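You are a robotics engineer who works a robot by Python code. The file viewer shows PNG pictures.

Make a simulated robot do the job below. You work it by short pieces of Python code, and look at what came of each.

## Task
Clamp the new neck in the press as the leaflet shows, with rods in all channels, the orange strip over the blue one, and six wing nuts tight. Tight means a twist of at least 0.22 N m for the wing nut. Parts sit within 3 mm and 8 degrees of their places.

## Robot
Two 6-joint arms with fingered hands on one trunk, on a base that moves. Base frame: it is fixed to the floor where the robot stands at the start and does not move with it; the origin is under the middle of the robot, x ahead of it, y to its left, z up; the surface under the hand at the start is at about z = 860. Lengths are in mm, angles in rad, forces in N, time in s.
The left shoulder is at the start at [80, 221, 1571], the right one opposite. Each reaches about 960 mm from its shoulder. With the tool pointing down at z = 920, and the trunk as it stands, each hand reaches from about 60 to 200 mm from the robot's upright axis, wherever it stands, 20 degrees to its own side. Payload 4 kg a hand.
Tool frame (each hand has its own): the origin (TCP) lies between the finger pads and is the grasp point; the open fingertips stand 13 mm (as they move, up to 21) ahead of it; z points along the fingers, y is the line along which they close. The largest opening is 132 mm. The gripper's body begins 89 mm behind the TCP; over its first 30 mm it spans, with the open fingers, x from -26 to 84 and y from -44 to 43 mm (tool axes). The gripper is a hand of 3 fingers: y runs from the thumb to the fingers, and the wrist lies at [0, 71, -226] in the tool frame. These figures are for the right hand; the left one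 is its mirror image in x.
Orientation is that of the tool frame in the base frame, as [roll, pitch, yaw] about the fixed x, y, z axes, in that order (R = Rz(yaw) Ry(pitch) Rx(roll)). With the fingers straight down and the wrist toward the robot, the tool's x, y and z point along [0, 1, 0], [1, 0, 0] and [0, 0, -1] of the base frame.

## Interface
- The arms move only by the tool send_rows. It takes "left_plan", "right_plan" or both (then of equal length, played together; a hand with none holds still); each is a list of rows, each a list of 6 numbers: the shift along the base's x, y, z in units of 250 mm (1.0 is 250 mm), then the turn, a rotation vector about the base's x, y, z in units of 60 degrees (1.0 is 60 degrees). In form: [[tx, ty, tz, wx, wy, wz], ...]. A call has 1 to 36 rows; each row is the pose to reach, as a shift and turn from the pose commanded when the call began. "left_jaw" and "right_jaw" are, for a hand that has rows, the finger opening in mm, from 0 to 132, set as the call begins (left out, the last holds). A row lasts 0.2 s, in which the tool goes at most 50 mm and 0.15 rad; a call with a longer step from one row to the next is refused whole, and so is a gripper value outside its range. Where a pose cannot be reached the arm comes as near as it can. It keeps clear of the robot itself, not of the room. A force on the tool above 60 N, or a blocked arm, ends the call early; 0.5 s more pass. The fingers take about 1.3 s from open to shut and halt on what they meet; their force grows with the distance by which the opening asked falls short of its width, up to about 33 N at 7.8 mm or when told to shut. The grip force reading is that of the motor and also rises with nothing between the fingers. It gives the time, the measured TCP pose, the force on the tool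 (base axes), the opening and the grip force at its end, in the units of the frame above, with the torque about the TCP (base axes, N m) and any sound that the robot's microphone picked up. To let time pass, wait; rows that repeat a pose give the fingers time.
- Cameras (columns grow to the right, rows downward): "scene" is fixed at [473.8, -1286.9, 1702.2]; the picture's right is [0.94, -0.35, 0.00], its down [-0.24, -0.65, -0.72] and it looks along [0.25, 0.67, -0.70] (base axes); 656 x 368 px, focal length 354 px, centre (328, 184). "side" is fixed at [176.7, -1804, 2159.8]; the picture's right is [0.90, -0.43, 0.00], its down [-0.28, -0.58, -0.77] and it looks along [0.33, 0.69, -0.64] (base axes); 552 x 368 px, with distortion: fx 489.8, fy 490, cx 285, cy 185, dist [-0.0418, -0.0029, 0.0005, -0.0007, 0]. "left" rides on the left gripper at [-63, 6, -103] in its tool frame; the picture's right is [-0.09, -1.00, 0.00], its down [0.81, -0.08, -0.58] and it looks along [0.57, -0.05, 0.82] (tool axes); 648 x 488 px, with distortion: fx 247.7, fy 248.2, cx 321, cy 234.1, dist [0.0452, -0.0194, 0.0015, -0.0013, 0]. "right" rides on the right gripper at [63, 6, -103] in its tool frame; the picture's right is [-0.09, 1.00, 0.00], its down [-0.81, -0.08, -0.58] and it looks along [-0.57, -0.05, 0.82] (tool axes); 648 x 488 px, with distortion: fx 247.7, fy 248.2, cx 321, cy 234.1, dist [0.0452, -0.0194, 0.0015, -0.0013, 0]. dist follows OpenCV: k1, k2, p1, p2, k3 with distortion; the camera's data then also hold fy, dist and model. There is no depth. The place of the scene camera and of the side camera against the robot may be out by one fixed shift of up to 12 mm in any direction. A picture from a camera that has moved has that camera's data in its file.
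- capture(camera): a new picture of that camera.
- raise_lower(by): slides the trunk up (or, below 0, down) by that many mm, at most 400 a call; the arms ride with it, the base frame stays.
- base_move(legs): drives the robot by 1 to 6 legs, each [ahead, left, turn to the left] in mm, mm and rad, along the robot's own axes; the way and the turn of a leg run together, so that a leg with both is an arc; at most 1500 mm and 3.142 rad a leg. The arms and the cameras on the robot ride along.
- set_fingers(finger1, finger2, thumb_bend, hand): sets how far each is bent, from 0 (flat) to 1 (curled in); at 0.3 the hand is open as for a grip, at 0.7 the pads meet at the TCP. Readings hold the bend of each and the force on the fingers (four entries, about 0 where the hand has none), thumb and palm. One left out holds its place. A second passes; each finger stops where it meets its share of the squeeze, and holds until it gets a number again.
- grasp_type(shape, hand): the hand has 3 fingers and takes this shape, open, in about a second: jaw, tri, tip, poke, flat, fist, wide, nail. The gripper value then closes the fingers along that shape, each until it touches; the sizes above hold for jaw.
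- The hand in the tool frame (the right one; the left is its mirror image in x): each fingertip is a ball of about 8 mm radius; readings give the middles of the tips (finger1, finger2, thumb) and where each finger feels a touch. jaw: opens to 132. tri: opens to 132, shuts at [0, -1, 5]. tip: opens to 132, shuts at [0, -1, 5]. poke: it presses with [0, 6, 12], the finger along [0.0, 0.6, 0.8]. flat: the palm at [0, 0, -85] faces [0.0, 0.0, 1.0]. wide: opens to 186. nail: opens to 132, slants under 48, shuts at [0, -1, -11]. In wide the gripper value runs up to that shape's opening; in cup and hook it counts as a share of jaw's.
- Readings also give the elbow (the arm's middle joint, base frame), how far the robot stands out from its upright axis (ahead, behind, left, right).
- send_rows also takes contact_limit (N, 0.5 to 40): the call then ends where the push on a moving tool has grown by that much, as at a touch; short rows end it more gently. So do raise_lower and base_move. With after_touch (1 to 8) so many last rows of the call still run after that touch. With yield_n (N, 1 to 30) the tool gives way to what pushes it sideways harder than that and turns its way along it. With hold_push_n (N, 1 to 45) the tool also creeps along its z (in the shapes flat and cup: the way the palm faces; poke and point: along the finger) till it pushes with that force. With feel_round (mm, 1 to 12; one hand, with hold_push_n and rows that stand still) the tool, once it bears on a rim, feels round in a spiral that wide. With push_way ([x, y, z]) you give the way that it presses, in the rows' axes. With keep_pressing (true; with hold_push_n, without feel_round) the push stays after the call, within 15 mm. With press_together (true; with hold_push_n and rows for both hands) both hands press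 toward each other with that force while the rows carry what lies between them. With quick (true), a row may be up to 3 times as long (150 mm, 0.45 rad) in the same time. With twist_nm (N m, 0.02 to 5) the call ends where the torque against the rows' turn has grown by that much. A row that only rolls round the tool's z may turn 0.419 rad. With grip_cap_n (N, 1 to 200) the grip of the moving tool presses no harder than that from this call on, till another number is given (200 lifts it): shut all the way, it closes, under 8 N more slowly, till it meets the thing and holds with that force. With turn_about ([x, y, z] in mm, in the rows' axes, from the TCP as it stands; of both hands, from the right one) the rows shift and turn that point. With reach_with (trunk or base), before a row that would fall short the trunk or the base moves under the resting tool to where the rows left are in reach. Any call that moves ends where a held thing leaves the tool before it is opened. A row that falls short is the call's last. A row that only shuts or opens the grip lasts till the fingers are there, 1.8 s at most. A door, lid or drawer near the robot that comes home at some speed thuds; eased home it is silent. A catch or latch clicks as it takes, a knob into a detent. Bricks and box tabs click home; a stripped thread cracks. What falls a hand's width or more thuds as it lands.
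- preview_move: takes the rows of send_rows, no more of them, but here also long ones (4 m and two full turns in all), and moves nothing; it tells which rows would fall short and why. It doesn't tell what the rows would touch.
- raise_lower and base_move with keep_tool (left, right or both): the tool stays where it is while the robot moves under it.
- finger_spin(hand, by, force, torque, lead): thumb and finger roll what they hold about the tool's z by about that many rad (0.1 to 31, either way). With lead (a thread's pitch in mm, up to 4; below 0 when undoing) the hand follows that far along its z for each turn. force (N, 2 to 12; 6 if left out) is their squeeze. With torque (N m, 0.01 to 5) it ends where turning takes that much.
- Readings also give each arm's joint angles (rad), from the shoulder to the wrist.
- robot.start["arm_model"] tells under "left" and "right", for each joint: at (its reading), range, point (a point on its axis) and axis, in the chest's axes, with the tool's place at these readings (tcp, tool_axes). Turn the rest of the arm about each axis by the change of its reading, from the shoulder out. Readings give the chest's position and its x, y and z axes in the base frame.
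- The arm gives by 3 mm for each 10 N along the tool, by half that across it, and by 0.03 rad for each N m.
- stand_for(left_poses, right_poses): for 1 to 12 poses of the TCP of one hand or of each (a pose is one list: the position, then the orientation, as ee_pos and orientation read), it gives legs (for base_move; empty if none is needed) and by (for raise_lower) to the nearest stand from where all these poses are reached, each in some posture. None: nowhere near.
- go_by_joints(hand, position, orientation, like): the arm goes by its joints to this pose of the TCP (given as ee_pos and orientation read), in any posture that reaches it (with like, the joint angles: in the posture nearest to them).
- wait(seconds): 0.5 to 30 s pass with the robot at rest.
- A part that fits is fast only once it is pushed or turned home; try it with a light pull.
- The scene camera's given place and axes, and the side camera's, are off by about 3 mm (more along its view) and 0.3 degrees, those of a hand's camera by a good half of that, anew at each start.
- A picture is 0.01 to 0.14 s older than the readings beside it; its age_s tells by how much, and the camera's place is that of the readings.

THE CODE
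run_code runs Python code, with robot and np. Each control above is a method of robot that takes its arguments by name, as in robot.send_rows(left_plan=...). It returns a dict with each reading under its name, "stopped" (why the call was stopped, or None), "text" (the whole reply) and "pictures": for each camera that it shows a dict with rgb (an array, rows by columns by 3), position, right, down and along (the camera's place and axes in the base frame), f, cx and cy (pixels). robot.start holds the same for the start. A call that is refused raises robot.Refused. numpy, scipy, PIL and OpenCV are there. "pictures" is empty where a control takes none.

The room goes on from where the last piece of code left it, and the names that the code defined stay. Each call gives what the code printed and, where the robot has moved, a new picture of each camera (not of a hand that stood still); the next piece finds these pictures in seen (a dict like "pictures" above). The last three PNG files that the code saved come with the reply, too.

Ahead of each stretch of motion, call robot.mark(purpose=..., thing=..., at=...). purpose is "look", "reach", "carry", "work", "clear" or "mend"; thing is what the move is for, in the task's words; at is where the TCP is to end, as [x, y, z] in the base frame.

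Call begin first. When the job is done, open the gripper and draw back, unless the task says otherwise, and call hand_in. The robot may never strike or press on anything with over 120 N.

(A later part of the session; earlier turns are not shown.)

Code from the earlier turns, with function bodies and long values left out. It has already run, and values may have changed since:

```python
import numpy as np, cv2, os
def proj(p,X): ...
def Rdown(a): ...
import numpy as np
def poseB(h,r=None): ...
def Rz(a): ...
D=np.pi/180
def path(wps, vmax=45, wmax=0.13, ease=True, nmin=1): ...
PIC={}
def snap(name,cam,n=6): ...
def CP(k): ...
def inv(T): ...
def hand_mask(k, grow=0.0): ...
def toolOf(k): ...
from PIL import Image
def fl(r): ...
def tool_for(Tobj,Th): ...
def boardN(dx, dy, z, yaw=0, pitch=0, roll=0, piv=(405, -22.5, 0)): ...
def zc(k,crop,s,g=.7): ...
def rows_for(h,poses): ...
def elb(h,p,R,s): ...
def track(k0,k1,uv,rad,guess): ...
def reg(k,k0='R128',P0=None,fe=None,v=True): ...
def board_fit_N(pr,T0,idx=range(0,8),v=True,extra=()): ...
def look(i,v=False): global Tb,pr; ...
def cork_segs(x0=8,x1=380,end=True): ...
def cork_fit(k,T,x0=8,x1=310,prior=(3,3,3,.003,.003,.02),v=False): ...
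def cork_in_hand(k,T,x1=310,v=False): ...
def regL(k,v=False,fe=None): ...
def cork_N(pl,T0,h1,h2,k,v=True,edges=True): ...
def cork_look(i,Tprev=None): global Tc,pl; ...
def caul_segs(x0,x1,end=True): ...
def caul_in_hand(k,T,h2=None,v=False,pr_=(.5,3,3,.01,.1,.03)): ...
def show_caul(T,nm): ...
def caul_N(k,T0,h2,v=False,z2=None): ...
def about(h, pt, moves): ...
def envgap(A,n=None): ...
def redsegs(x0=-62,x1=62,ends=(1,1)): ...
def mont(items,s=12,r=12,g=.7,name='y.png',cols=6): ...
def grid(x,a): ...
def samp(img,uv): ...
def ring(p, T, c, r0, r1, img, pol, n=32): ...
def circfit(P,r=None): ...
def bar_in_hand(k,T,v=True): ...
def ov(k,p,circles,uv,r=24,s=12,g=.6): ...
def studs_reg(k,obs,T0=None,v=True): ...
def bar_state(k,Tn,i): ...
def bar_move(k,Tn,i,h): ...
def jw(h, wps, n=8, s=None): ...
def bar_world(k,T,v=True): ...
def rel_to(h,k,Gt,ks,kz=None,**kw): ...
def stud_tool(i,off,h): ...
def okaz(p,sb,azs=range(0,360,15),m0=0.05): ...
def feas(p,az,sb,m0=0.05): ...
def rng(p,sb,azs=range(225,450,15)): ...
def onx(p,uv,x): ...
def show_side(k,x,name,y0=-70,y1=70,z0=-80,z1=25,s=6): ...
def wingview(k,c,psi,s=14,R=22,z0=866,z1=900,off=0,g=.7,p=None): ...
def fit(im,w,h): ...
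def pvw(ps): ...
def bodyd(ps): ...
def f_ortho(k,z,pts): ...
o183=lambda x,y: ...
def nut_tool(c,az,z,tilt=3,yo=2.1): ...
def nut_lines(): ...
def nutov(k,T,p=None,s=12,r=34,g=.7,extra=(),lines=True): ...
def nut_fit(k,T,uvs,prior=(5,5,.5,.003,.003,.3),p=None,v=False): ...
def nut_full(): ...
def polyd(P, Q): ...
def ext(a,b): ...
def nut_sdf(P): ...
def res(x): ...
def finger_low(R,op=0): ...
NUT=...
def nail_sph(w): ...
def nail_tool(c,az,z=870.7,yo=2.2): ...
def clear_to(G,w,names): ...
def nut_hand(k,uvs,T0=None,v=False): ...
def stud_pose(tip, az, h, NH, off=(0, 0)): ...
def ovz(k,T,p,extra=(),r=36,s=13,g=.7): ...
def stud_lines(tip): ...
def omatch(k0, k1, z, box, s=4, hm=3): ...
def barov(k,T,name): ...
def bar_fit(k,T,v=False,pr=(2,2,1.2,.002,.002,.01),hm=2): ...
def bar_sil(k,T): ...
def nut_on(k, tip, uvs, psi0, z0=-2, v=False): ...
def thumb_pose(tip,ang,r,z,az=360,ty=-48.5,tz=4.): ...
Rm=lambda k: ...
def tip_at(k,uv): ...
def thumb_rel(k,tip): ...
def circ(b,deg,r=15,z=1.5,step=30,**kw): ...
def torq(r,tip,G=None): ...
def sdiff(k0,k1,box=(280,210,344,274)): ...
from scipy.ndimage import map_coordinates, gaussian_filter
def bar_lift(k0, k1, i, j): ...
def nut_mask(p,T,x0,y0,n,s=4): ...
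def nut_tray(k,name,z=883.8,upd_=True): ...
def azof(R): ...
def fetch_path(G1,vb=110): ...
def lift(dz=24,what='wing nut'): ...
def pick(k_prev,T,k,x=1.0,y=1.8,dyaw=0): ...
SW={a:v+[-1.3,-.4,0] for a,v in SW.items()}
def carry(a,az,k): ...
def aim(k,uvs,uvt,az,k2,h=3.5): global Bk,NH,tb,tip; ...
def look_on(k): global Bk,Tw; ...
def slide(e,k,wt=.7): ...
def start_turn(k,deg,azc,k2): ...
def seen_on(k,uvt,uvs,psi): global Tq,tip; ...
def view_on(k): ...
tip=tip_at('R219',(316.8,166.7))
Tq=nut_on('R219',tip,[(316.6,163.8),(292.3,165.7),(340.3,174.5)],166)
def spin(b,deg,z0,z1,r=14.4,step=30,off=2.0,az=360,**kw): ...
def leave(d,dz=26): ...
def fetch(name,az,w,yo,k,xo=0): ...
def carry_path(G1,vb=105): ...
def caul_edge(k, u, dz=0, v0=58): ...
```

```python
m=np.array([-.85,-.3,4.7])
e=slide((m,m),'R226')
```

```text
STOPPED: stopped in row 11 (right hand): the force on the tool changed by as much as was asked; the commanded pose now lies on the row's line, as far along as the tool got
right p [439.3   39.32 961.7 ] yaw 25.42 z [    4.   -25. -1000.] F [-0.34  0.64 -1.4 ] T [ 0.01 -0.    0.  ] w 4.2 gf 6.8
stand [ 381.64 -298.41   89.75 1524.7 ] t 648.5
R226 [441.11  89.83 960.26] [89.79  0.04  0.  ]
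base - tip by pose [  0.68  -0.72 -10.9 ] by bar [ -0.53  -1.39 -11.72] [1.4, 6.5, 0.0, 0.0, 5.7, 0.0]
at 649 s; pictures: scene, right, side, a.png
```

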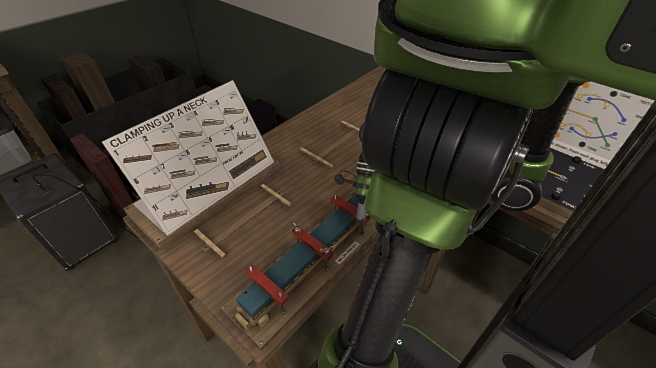

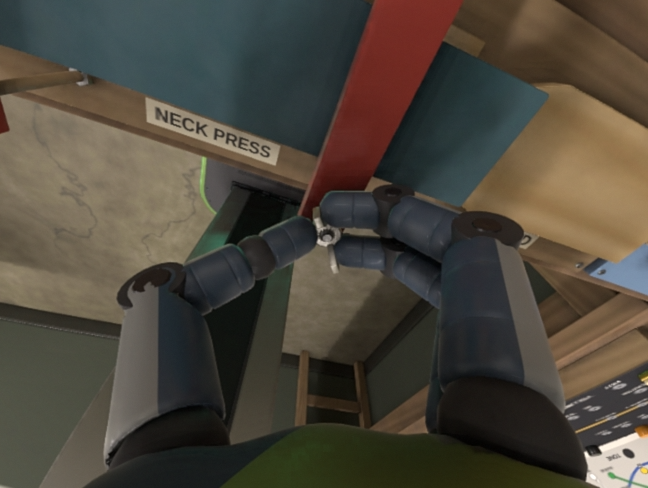

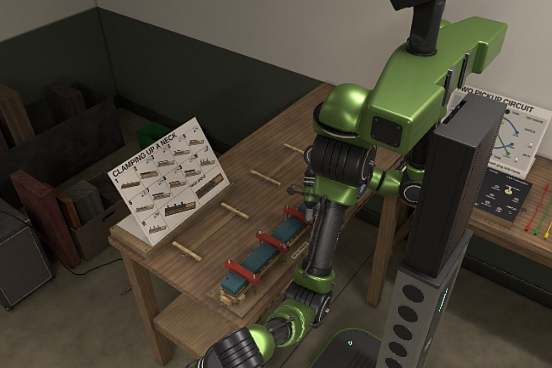

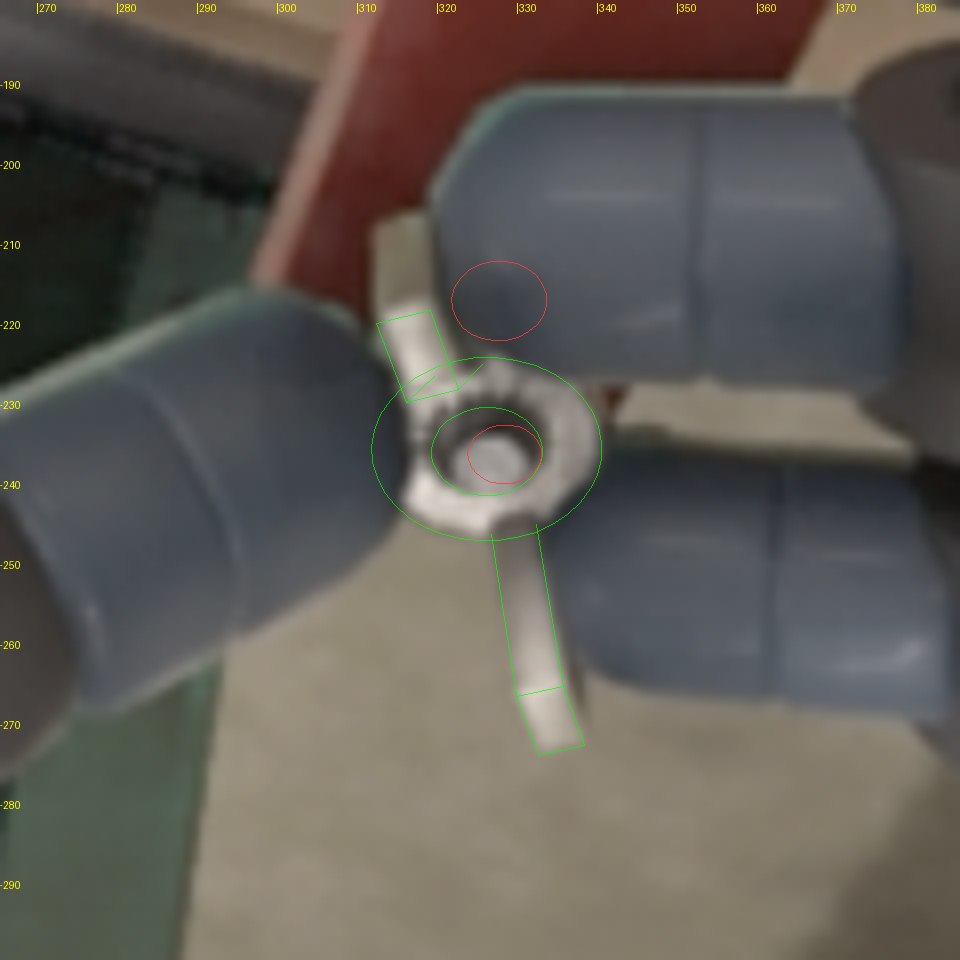

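```python
start_turn('R226',68,348,'R227')
snap('S227','scene',12); snap('D227','side',12)
```

```text
right p [440.58  42.15 961.6 ] yaw -42.82 z [  -18.   -12. -1000.] F [1.59 0.85 0.6 ] T [-0.04  0.02  0.08] w 4.0 gf 6.6
stand [ 382.06 -299.32   89.75 1524.1 ] t 650.9
right p [475.67  39.06 982.  ] yaw -11.93 z [   -0.     1. -1000.] F [-0.09 -0.18 -0.9 ] T [ 0.   -0.01 -0.01] w 79.7 gf 0.0
stand [ 381.52 -299.48   89.75 1524.1 ] t 652.8
None [[12.6, 48.0, 4.9], [-12.7, 48.0, 4.9], [-0.2, -49.0, 4.5]] [0.0, 0.1, 0.1, 0.1, 0.1, 0.1]
at 653 s; pictures: scene, right, side, a.png
```

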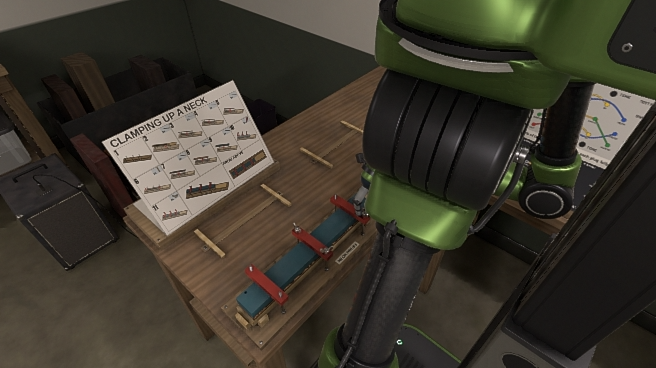

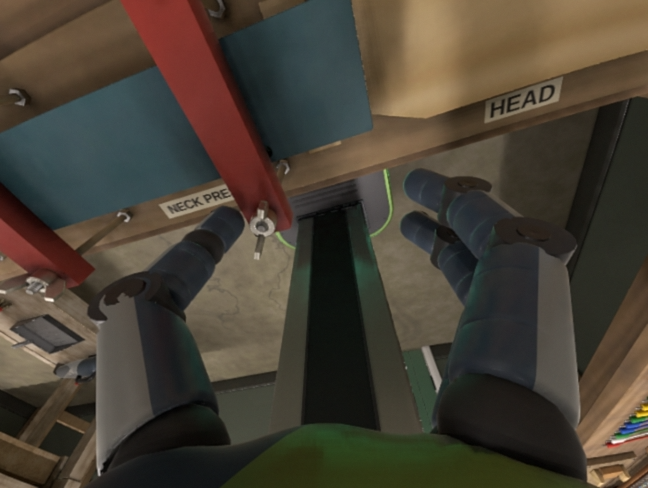

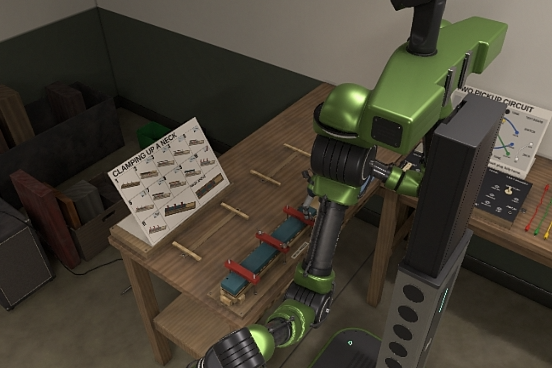

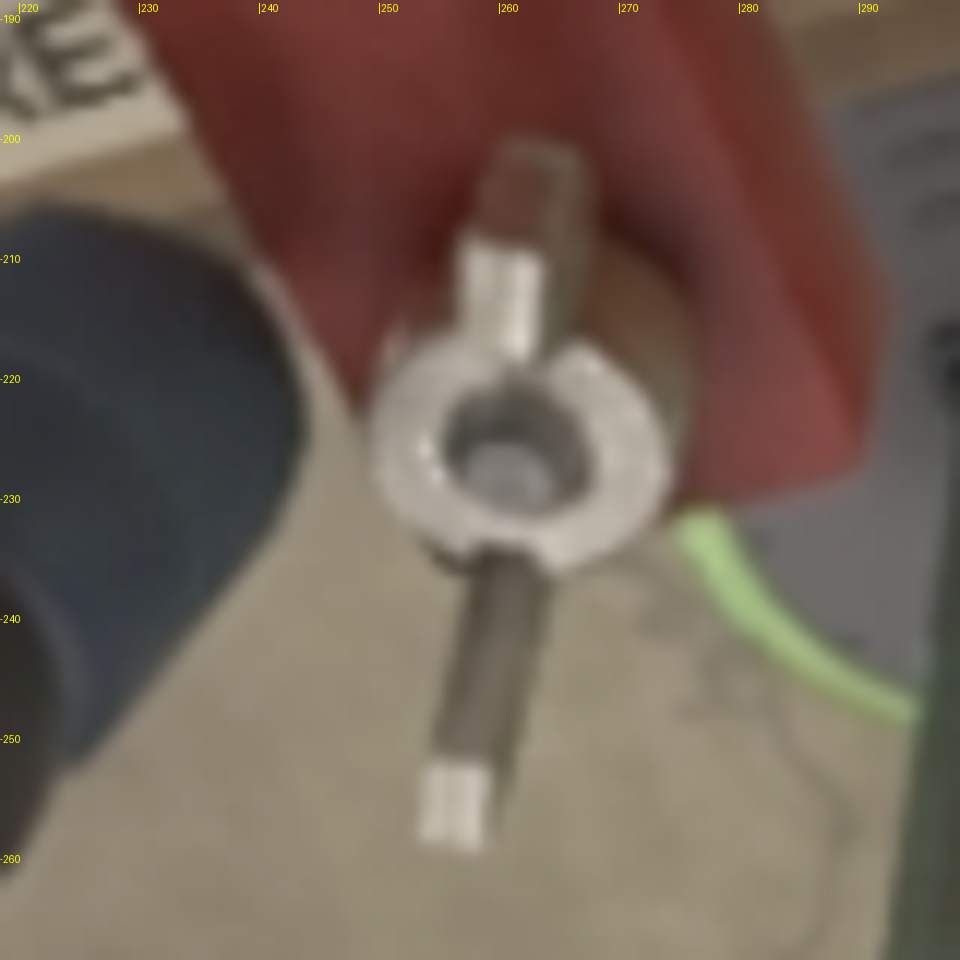

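```python
b=seen_on('R227',(260.5,228.2),[(261.6,225.4),(260.2,213.6),(256.3,255.5)],56)
r=spin(b,945,2.4,-.6,az=348,contact_limit=22)
view_on('R228')
```

```text
tip [441.48  38.16 975.3 ]
R227 boss top - tip -2.01  gap over bar 3.99  psi 60.2  off [0.21 0.05] res [-0.1  1.9 -0.4  0.4  0.  -2.2  0.8  0.2]
thumb rel tip [-13.6   9.1   2.7] r 16.3 ang 146
right p [495.4   14.24 977.  ] yaw -12.16 z [    0.    -2. -1000.] F [ 2.48 -0.87  0.3 ] T [-0.02  0.01 -0.05] w 77.7 gf 0.0
stand [ 382.28 -299.55   89.75 1524.1 ] t 662.9
  from 148 32 rows [0.1, 0.0, 0.0, 0.0, 2.9, 0.1] [0.2, -47.8, 3.1] [None, None, [0.7, -57.9, -1.2]] []
at 663 s; pictures: scene, right, side, a.png
```

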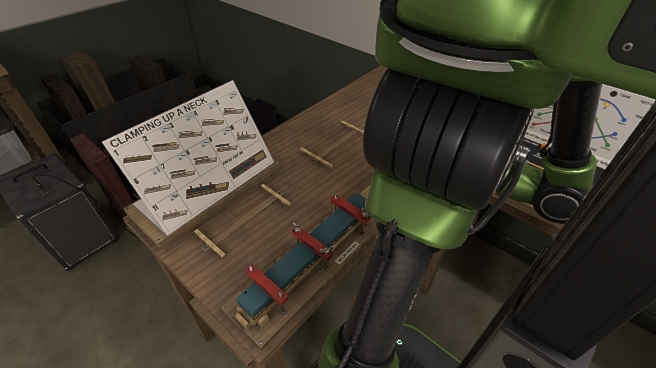

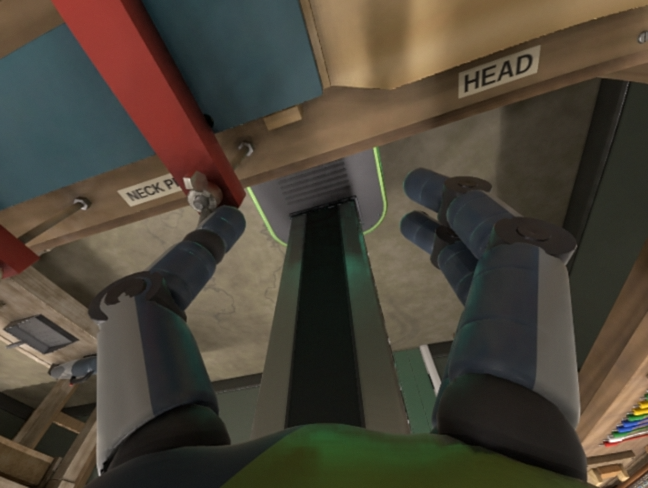

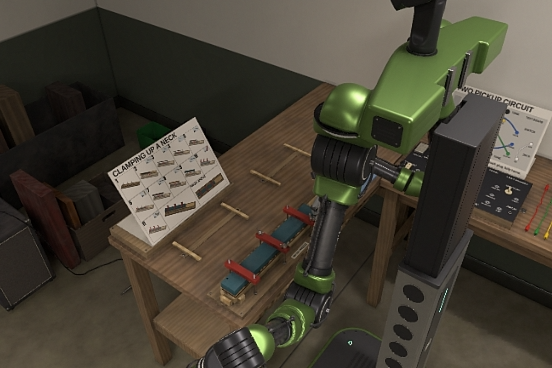

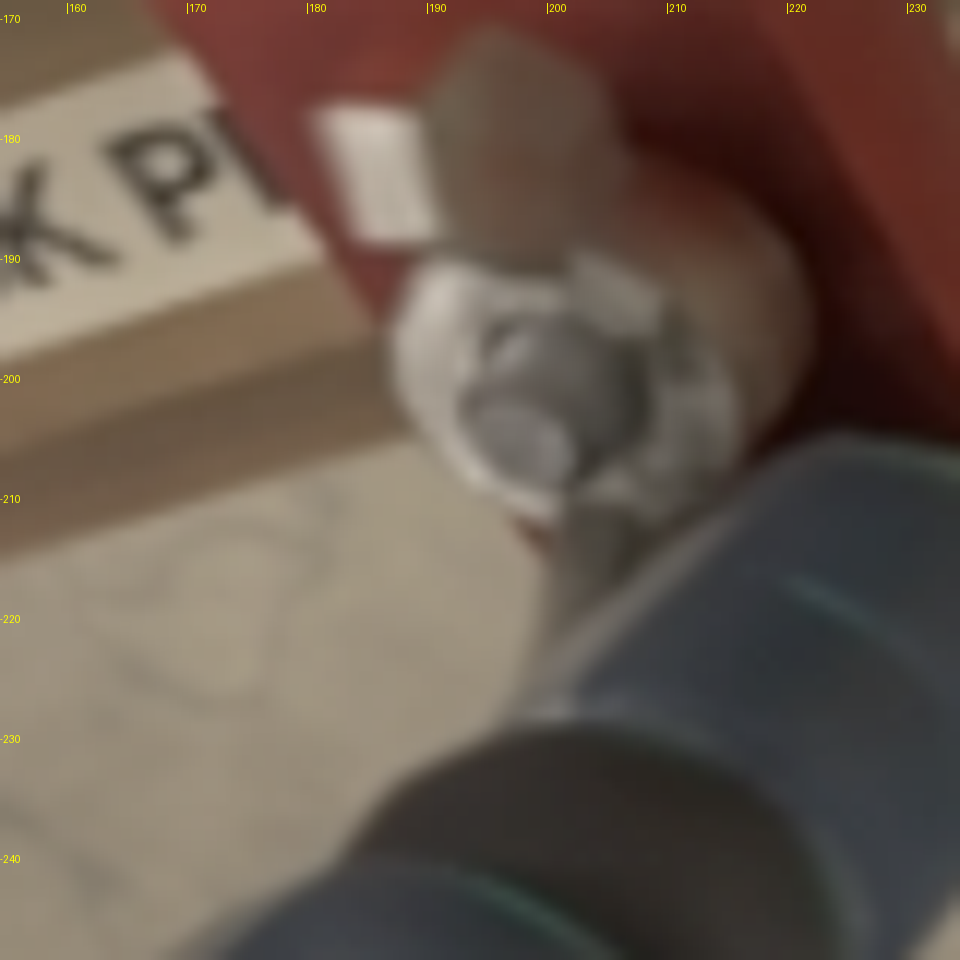

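```python
b=seen_on('R228',(197.8,205.0),[(202.0,199.8),(186,183),None],70)
snap('S228','scene',12); print(bar_lift('S227','S228',2,1))
Image.fromarray(sdiff('S227','S228',(318,180,382,244))).save('b.png')
```

```text
tip [443.36  39.38 975.3 ]
R228 boss top - tip -4.92  gap over bar 1.08  psi 70.6  off [-0.05 -0.15] res [-0.1  2.2  0.1 -2.2 -0.2 -0.6]
thumb rel tip [  5.7 -15.3  -3.8] r 16.3 ang -70
(np.float64(0.05), np.float64(2.0), array([339., 199.]), array([ 0.01, -0.24]))
at 663 s; pictures: b.png
```

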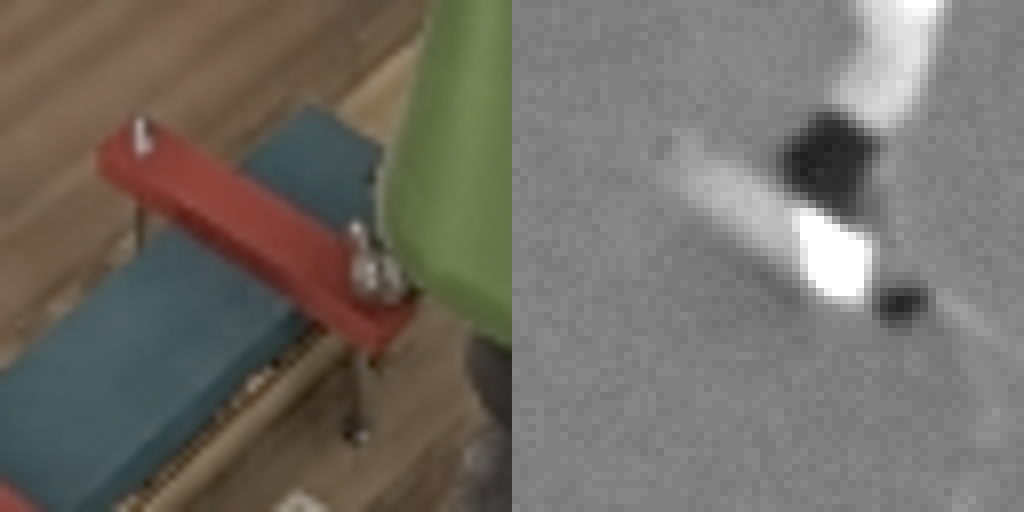

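```python
b=np.array([5.4,-14.8,-2.2])
r=spin(b,235,-1,-1.2,az=348,contact_limit=22)
snap('S229','scene',12); snap('R229','right')
Image.fromarray(nutov('R229',Tq,r=40,s=12,g=.8,lines=False)).save('a.png')
print(bar_lift('S228','S229',2,1))
Image.fromarray(sdiff('S228','S229',(318,180,382,244))).save('b.png')
```

```text
right p [501.23  39.81 978.9 ] yaw -12.16 z [   -2.    -2. -1000.] F [-1.72  1.03  0.5 ] T [-0.   -0.01 -0.08] w 78.7 gf 0.0
stand [ 382.18 -299.95   89.75 1523.9 ] t 666.1
  from -77 8 rows [0.0, 0.0, 0.0, 0.0, 2.5, 0.1] [0.2, -47.8, 3.1] [None, None, [-7.2, -44.7, 2.5]] []
(np.float64(-0.0), np.float64(0.89), array([339., 199.]), array([ 0.01, -0.24]))
at 666 s; pictures: scene, right, side, a.png, b.png
```

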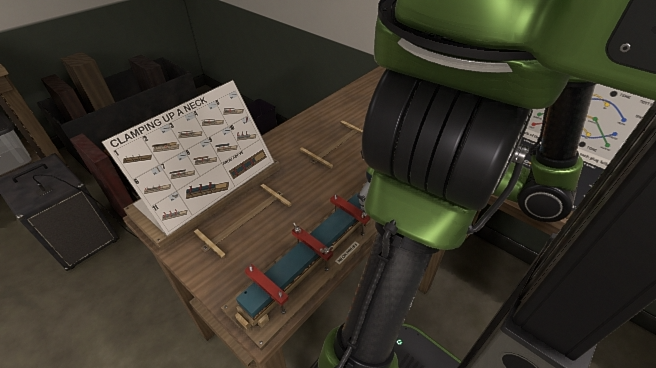

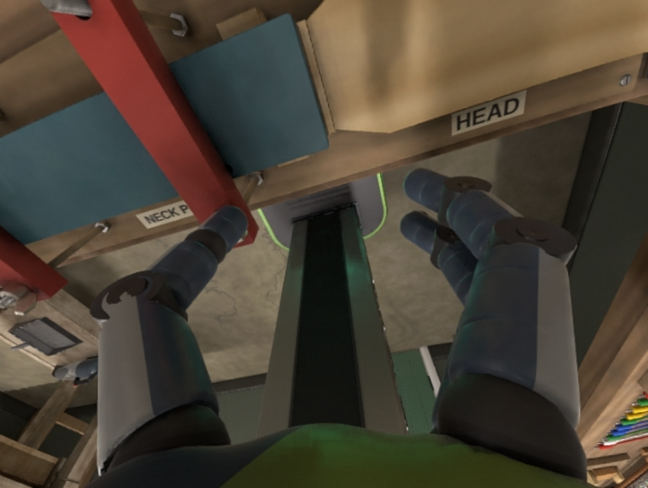

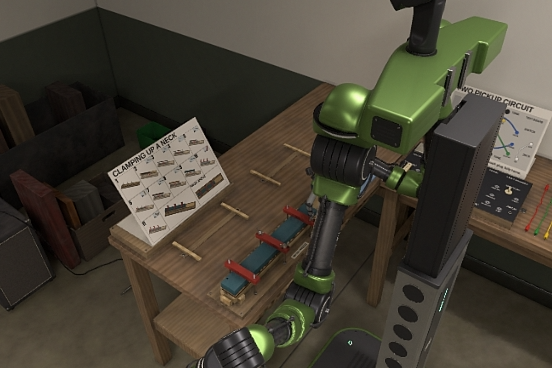

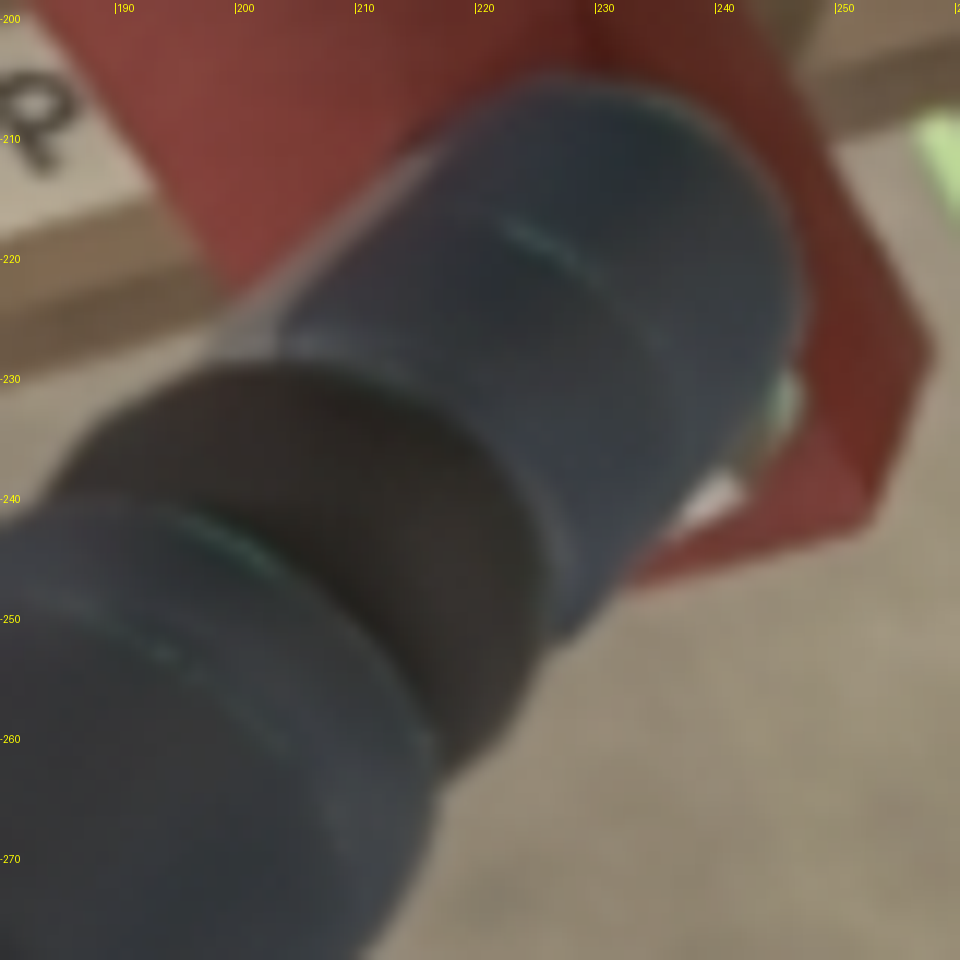

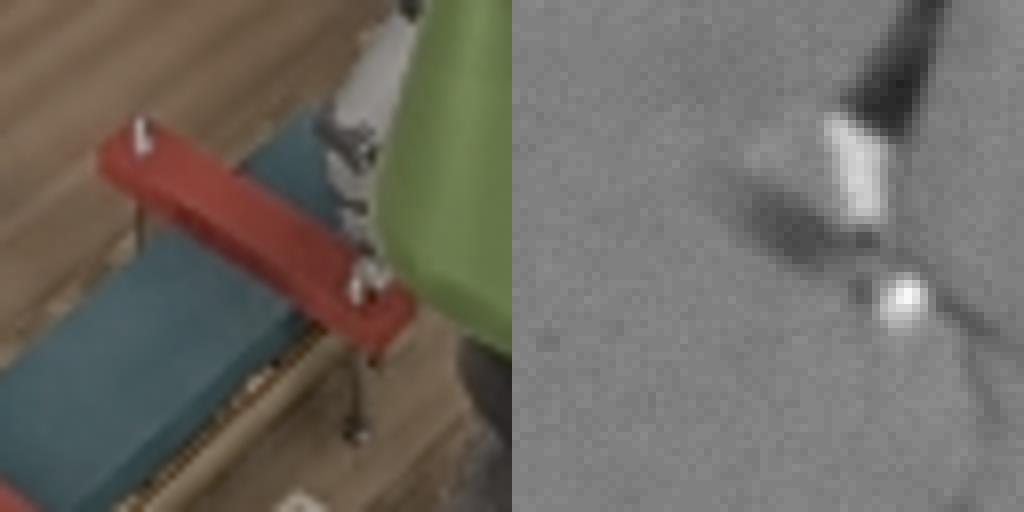

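```python
b=np.array([14.4*np.cos(48*D)+1.96,14.4*np.sin(48*D)-.42,-1.2])
r=spin(b,120,-1,-1.2,az=348,contact_limit=22)
snap('S230','scene',12); snap('R230','right')
Image.fromarray(nutov('R230',Tq,r=40,s=12,g=.8,lines=False)).save('a.png')
print(bar_lift('S228','S230',2,1))
Image.fromarray(sdiff('S228','S230',(318,180,382,244))).save('b.png')
```

```text
right p [498.21  15.68 979.8 ] yaw -12.16 z [    1.    -0. -1000.] F [2.52 0.69 1.  ] T [-0.01  0.   -0.14] w 78.2 gf 0.0
stand [ 382.29 -300.58   89.75 1524.6 ] t 668.0
  from 48 4 rows [0.0, 0.0, 0.1, 0.0, 2.9, 0.1] [-0.3, -46.5, 3.9] [None, None, [-0.8, -57.1, 2.1]] []
(np.float64(-0.0), np.float64(0.59), array([339., 199.]), array([ 0.01, -0.24]))
at 668 s; pictures: scene, right, side, a.png, b.png
```

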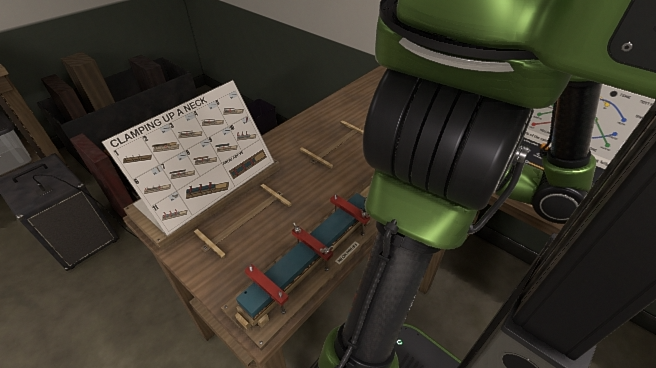

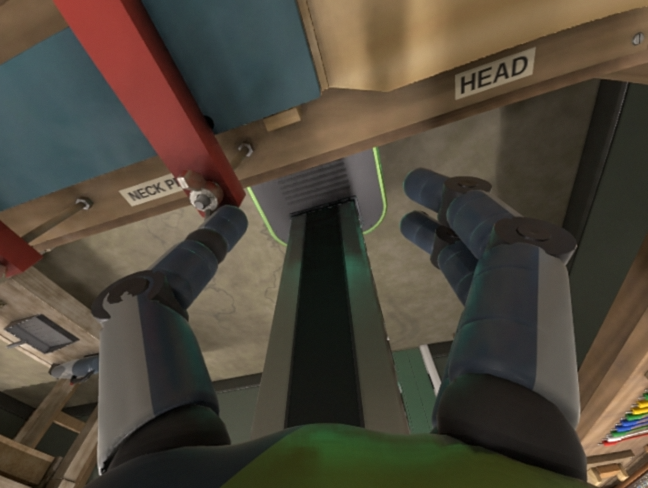

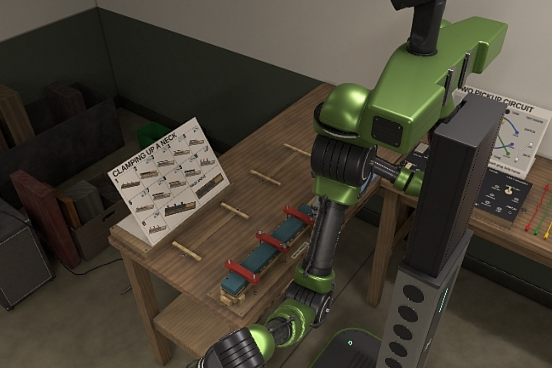

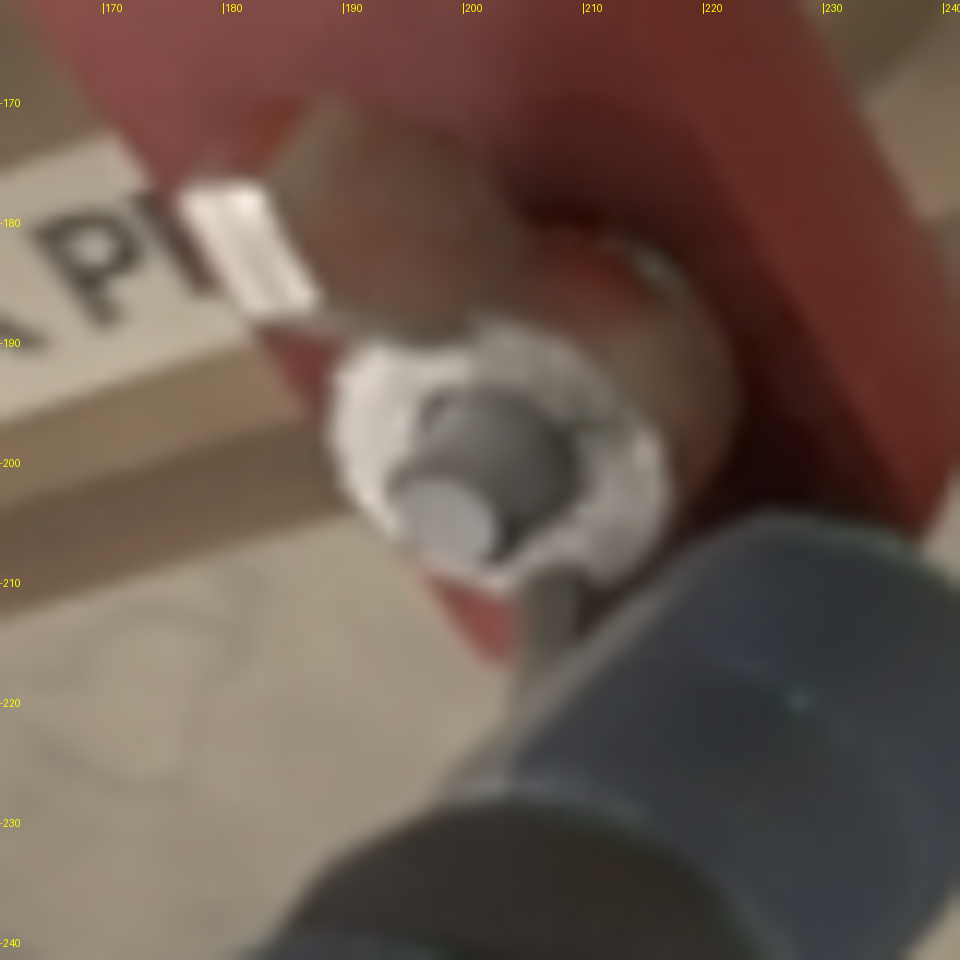

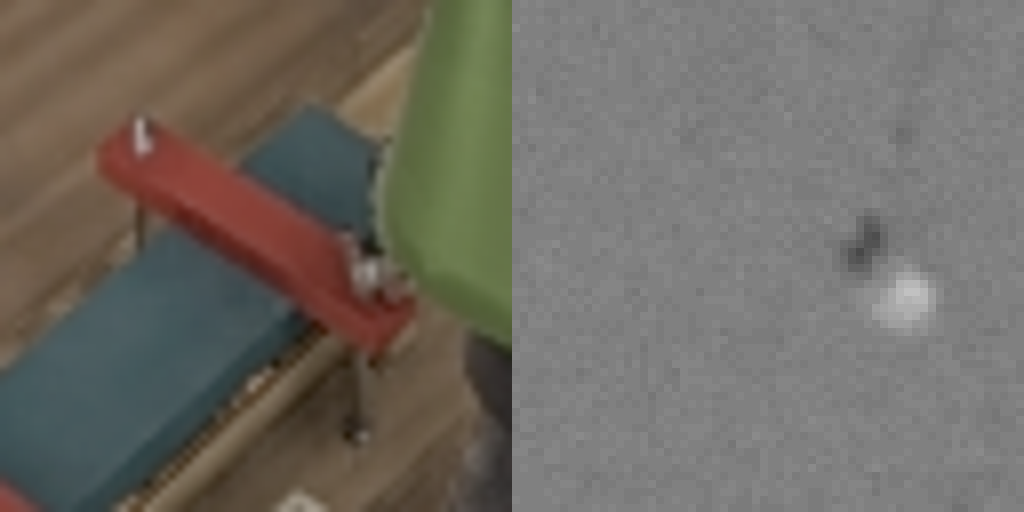

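```python
b=seen_on('R230',(198.7,204.8),[(203.2,199.0),(182.3,182.2),None],85)
Image.fromarray(nutov('R230',Tq,r=40,s=12,g=.8,extra=stud_lines(tip)+[Tq[0]+nut_full()[1]@Tq[1].T])).save('a.png')
for k in ('R230','R228','R227'): 
    Bq=bar_fit(k,((SW[(2,0)]+SW[(2,1)])/2+[0,0,-16],Rz(np.pi/2)))
print(inv(Bq)[0])
```

```text
tip [442.22  39.06 975.3 ]
R230 boss top - tip -5.90  gap over bar 0.10  psi 82.0  off [-0.06  0.03] res [ 0.3  0.7 -0.1 -0.6 -0.2  0.1]
thumb rel tip [  7.7 -14.   -0.2] r 16.0 ang -61
R230 [438.75  90.67 956.88] [89.83  0.01  0.  ]
R228 [438.31  90.65 954.71] [89.71  0.01  0.01]
R227 [439.97  88.09 959.03] [89.69  0.02  0.  ]
[ -90.1   439.42 -959.1 ]
at 668 s; pictures: a.png
```

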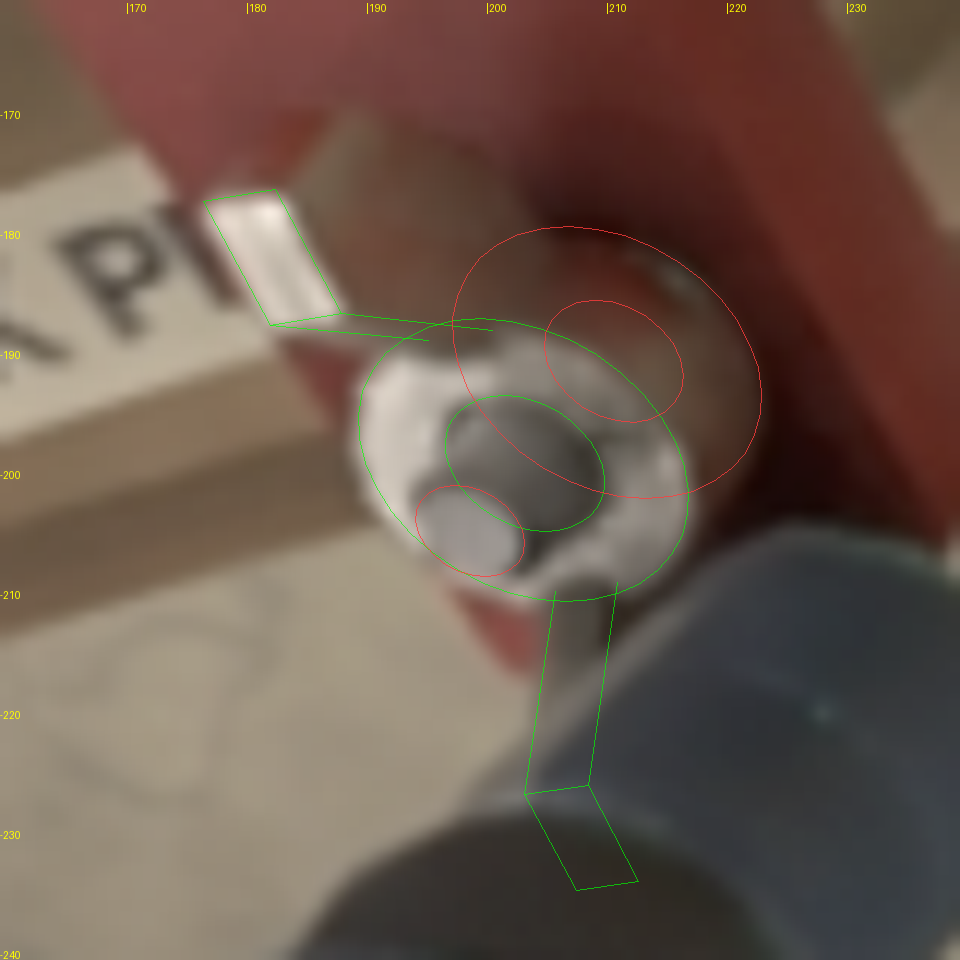

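```python
b=np.array([7.0,-14.1,-.8])
r=spin(b,130,-1,-1.4,az=348,contact_limit=22)
snap('S231','scene',12); snap('R231','right')
Image.fromarray(nutov('R231',Tq,r=40,s=12,g=.8,lines=False)).save('a.png')
print(bar_lift('S228','S231',2,1))
Image.fromarray(sdiff('S228','S231',(318,180,382,244))).save('b.png')
```

```text
STOPPED: stopped in row 5 (right hand): the force on the tool changed by as much as was asked; the commanded pose now lies on the row's line, as far along as the tool got
right p [479.33  22.14 978.9 ] yaw -11.31 z [  -11.   -15. -1000.] F [-0.13  0.18  0.5 ] T [-0.03  0.01  0.02] w 88.6 gf 0.0
stand [ 379.97 -297.29   89.8  1524.4 ] t 670.1
  from -70 5 rows [0.1, 0.0, 0.1, 0.1, 0.0, 0.1] [0.8, -63.3, 2.6] None []
(np.float64(-0.15), np.float64(2.12), array([339., 199.]), array([ 0.01, -0.24]))
at 670 s; pictures: scene, right, side, a.png, b.png
```

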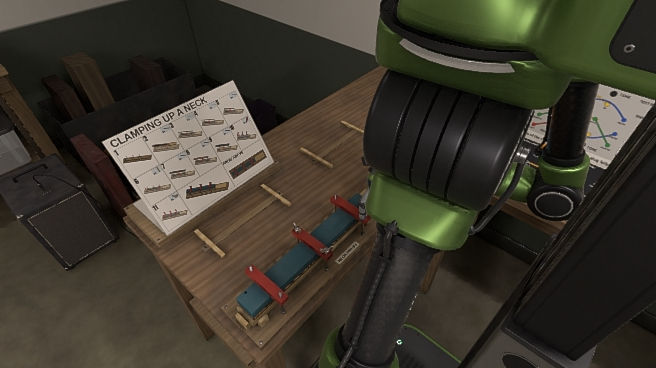

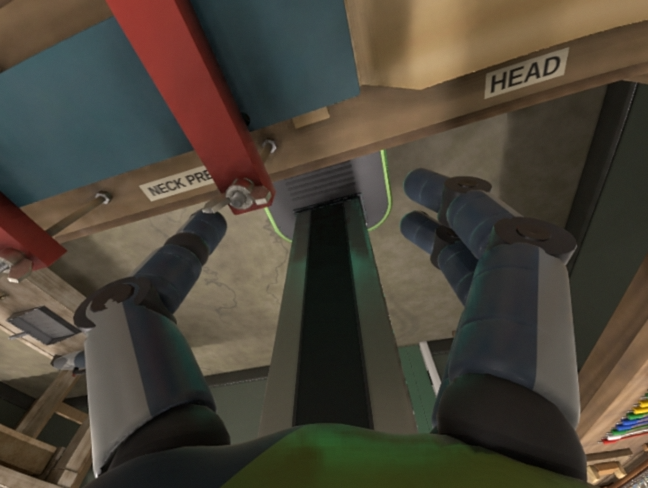

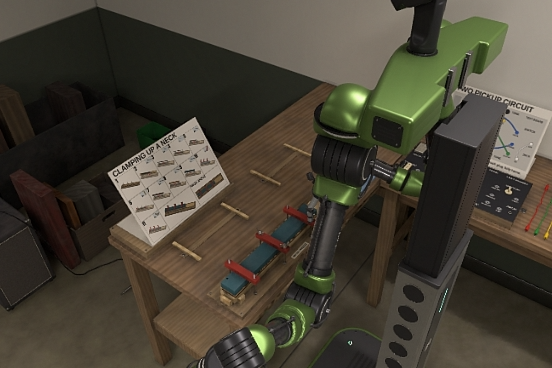

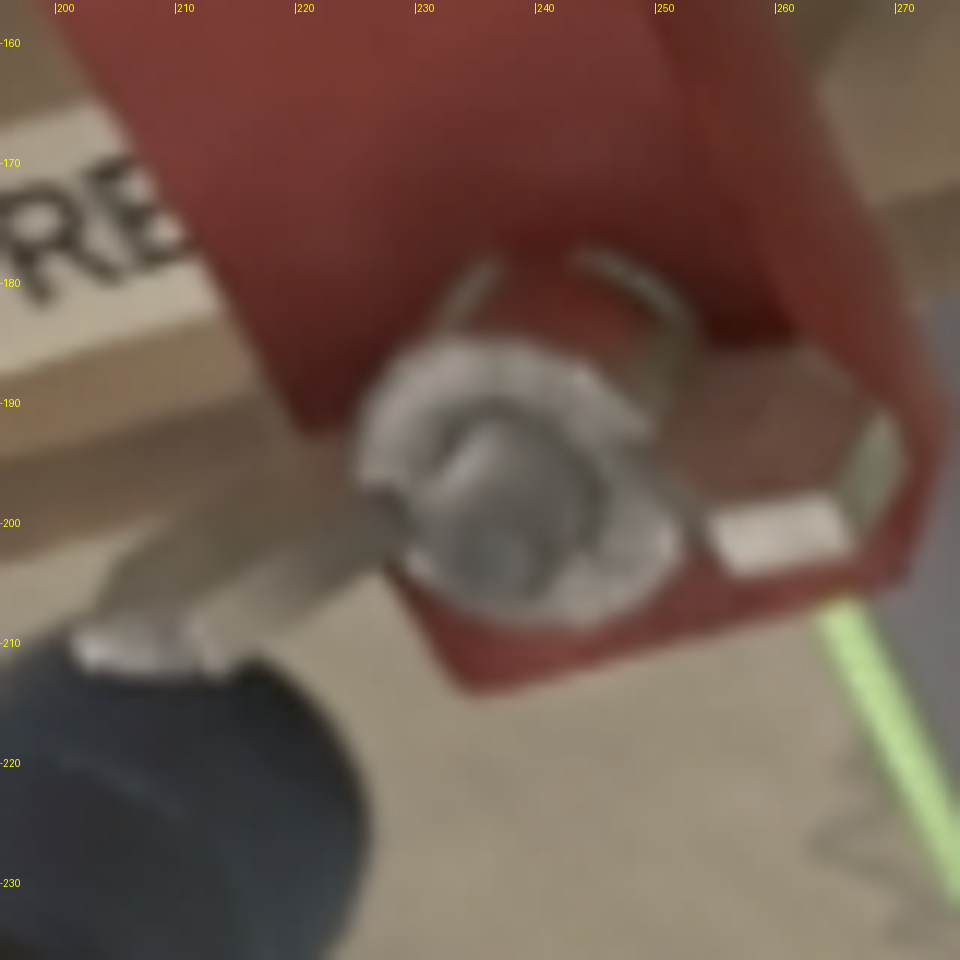

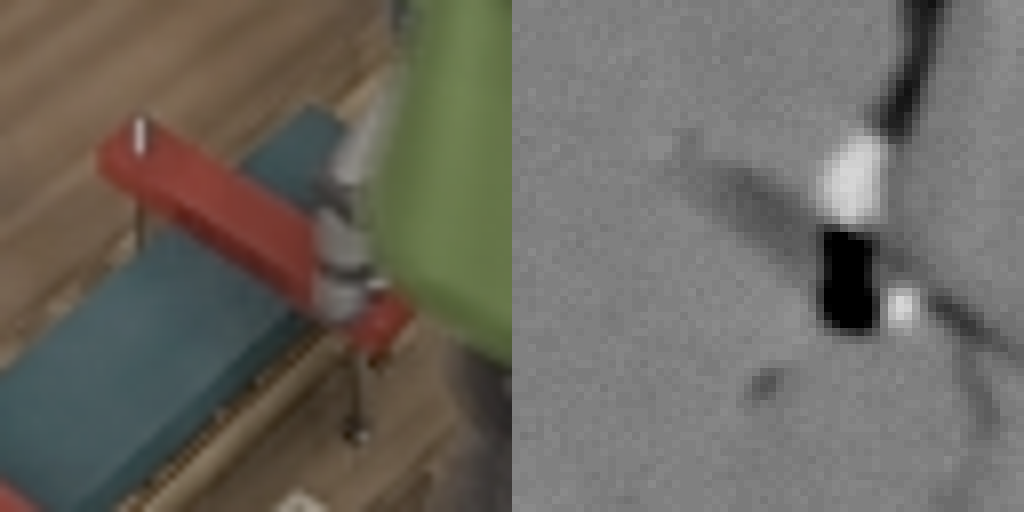

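```python
r=leave((0,-4)); print(r['stopped'],r['right_fingertips'])
NUT['A']=(833.7,116.4,.8)
TA=fetch('A',271,18,2,'R232')
```

```text
right p [ 480.55   15.93 1005.5 ] yaw -11.71 z [  -12.   -14. -1000.] F [-0.43 -1.02  0.7 ] T [0.03 0.01 0.04] w 79.7 gf 0.0
stand [ 381.35 -299.17   89.75 1524.6 ] t 672.0
None [[12.6, 48.0, 4.9], [-12.7, 48.0, 4.9], [0.7, -48.9, 4.5]]
14 270 every row is in reach
right p [833.56 119.12 889.5 ] yaw -88.94 z [    2.    -1. -1000.] F [-0.13  0.18  0.  ] T [0.05 0.01 0.  ] w 17.9 gf 0.0
stand [ 381.87 -299.67   89.75 1523.6 ] t 675.2
None [[11.1, 17.9, -10.0], [-12.1, 15.9, -10.2], [1.0, -18.0, -12.1]]
R232 A [834.36 116.97   1.01] corr 0.91
nut in tool [-0.25  2.74  5.06]
at 675 s; pictures: scene, right, side, a.png
```

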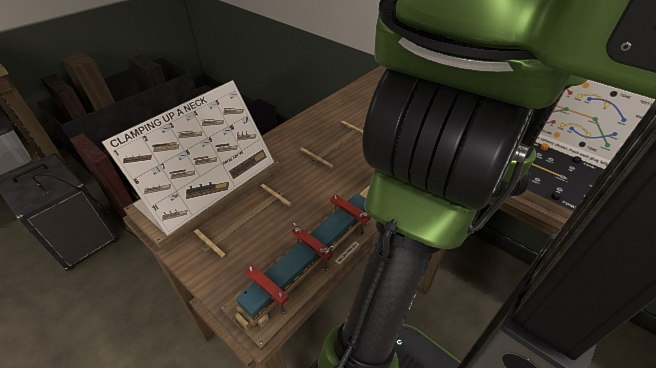

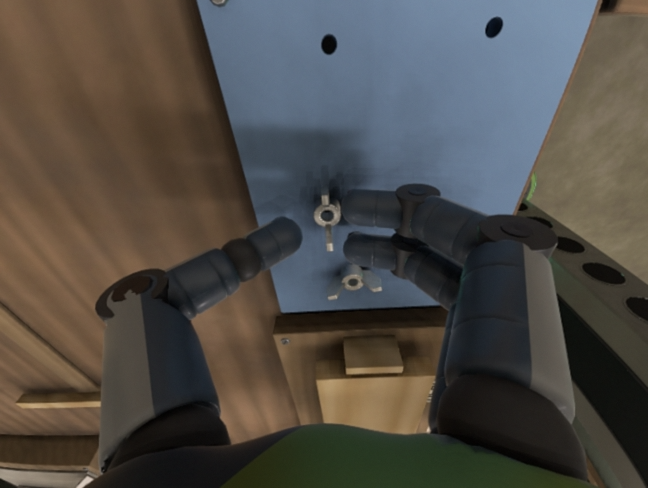

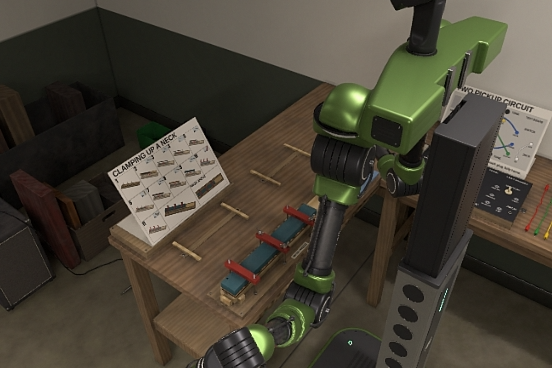

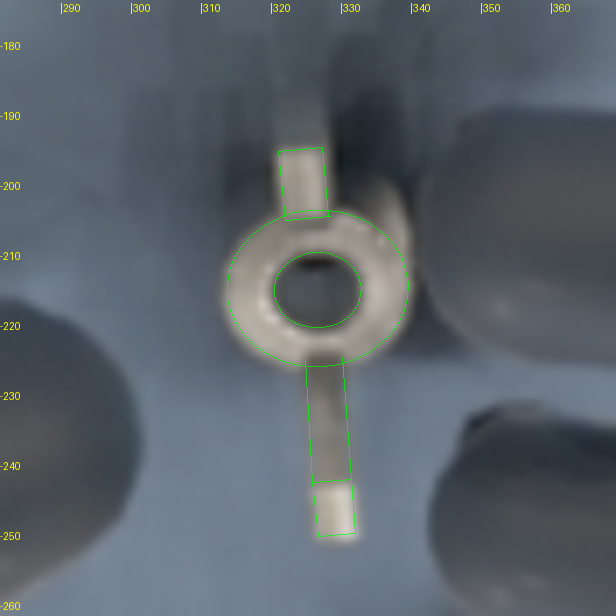

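```python
pick('R232',TA,'R233',x=.5,y=1.8)
```

```text
shift [-0.73 -0.95] down 16.758400789912752
STOPPED: stopped in row 7 (right hand): the force on the tool changed by as much as was asked; the commanded pose now lies on the row's line, as far along as the tool got
right p [833.83 118.98 872.7 ] yaw -88.94 z [    2.    -1. -1000.] F [-0.32 -0.17  2.2 ] T [ 0.03 -0.01  0.02] w 17.8 gf 0.1
stand [ 381.82 -299.76   89.75 1523.6 ] t 677.1
nut in tool [ -0.29   2.27 -11.86] [0.0, 0.0, 0.1, 0.0, 1.5, 0.0]
right p [834.12 118.03 872.6 ] yaw -88.94 z [    2.    -1. -1000.] F [-0.84  0.56  2.8 ] T [0.   0.02 0.01] w 5.4 gf 6.8
stand [ 381.51 -299.93   89.75 1523.6 ] t 679.1
  tips [[12.6, 9.5, -11.2], [-12.2, 10.4, -10.9], [-0.1, -11.8, -13.6]] ff [2.4, 3.6, 0.1, 0.1, 7.7, 0.0] touch [[11.1, 4.0, -10.9], [-10.2, 5.1, -11.3], [-1.3, -6.6, -9.7]]
at 679 s; pictures: scene, right, side, a.png
```

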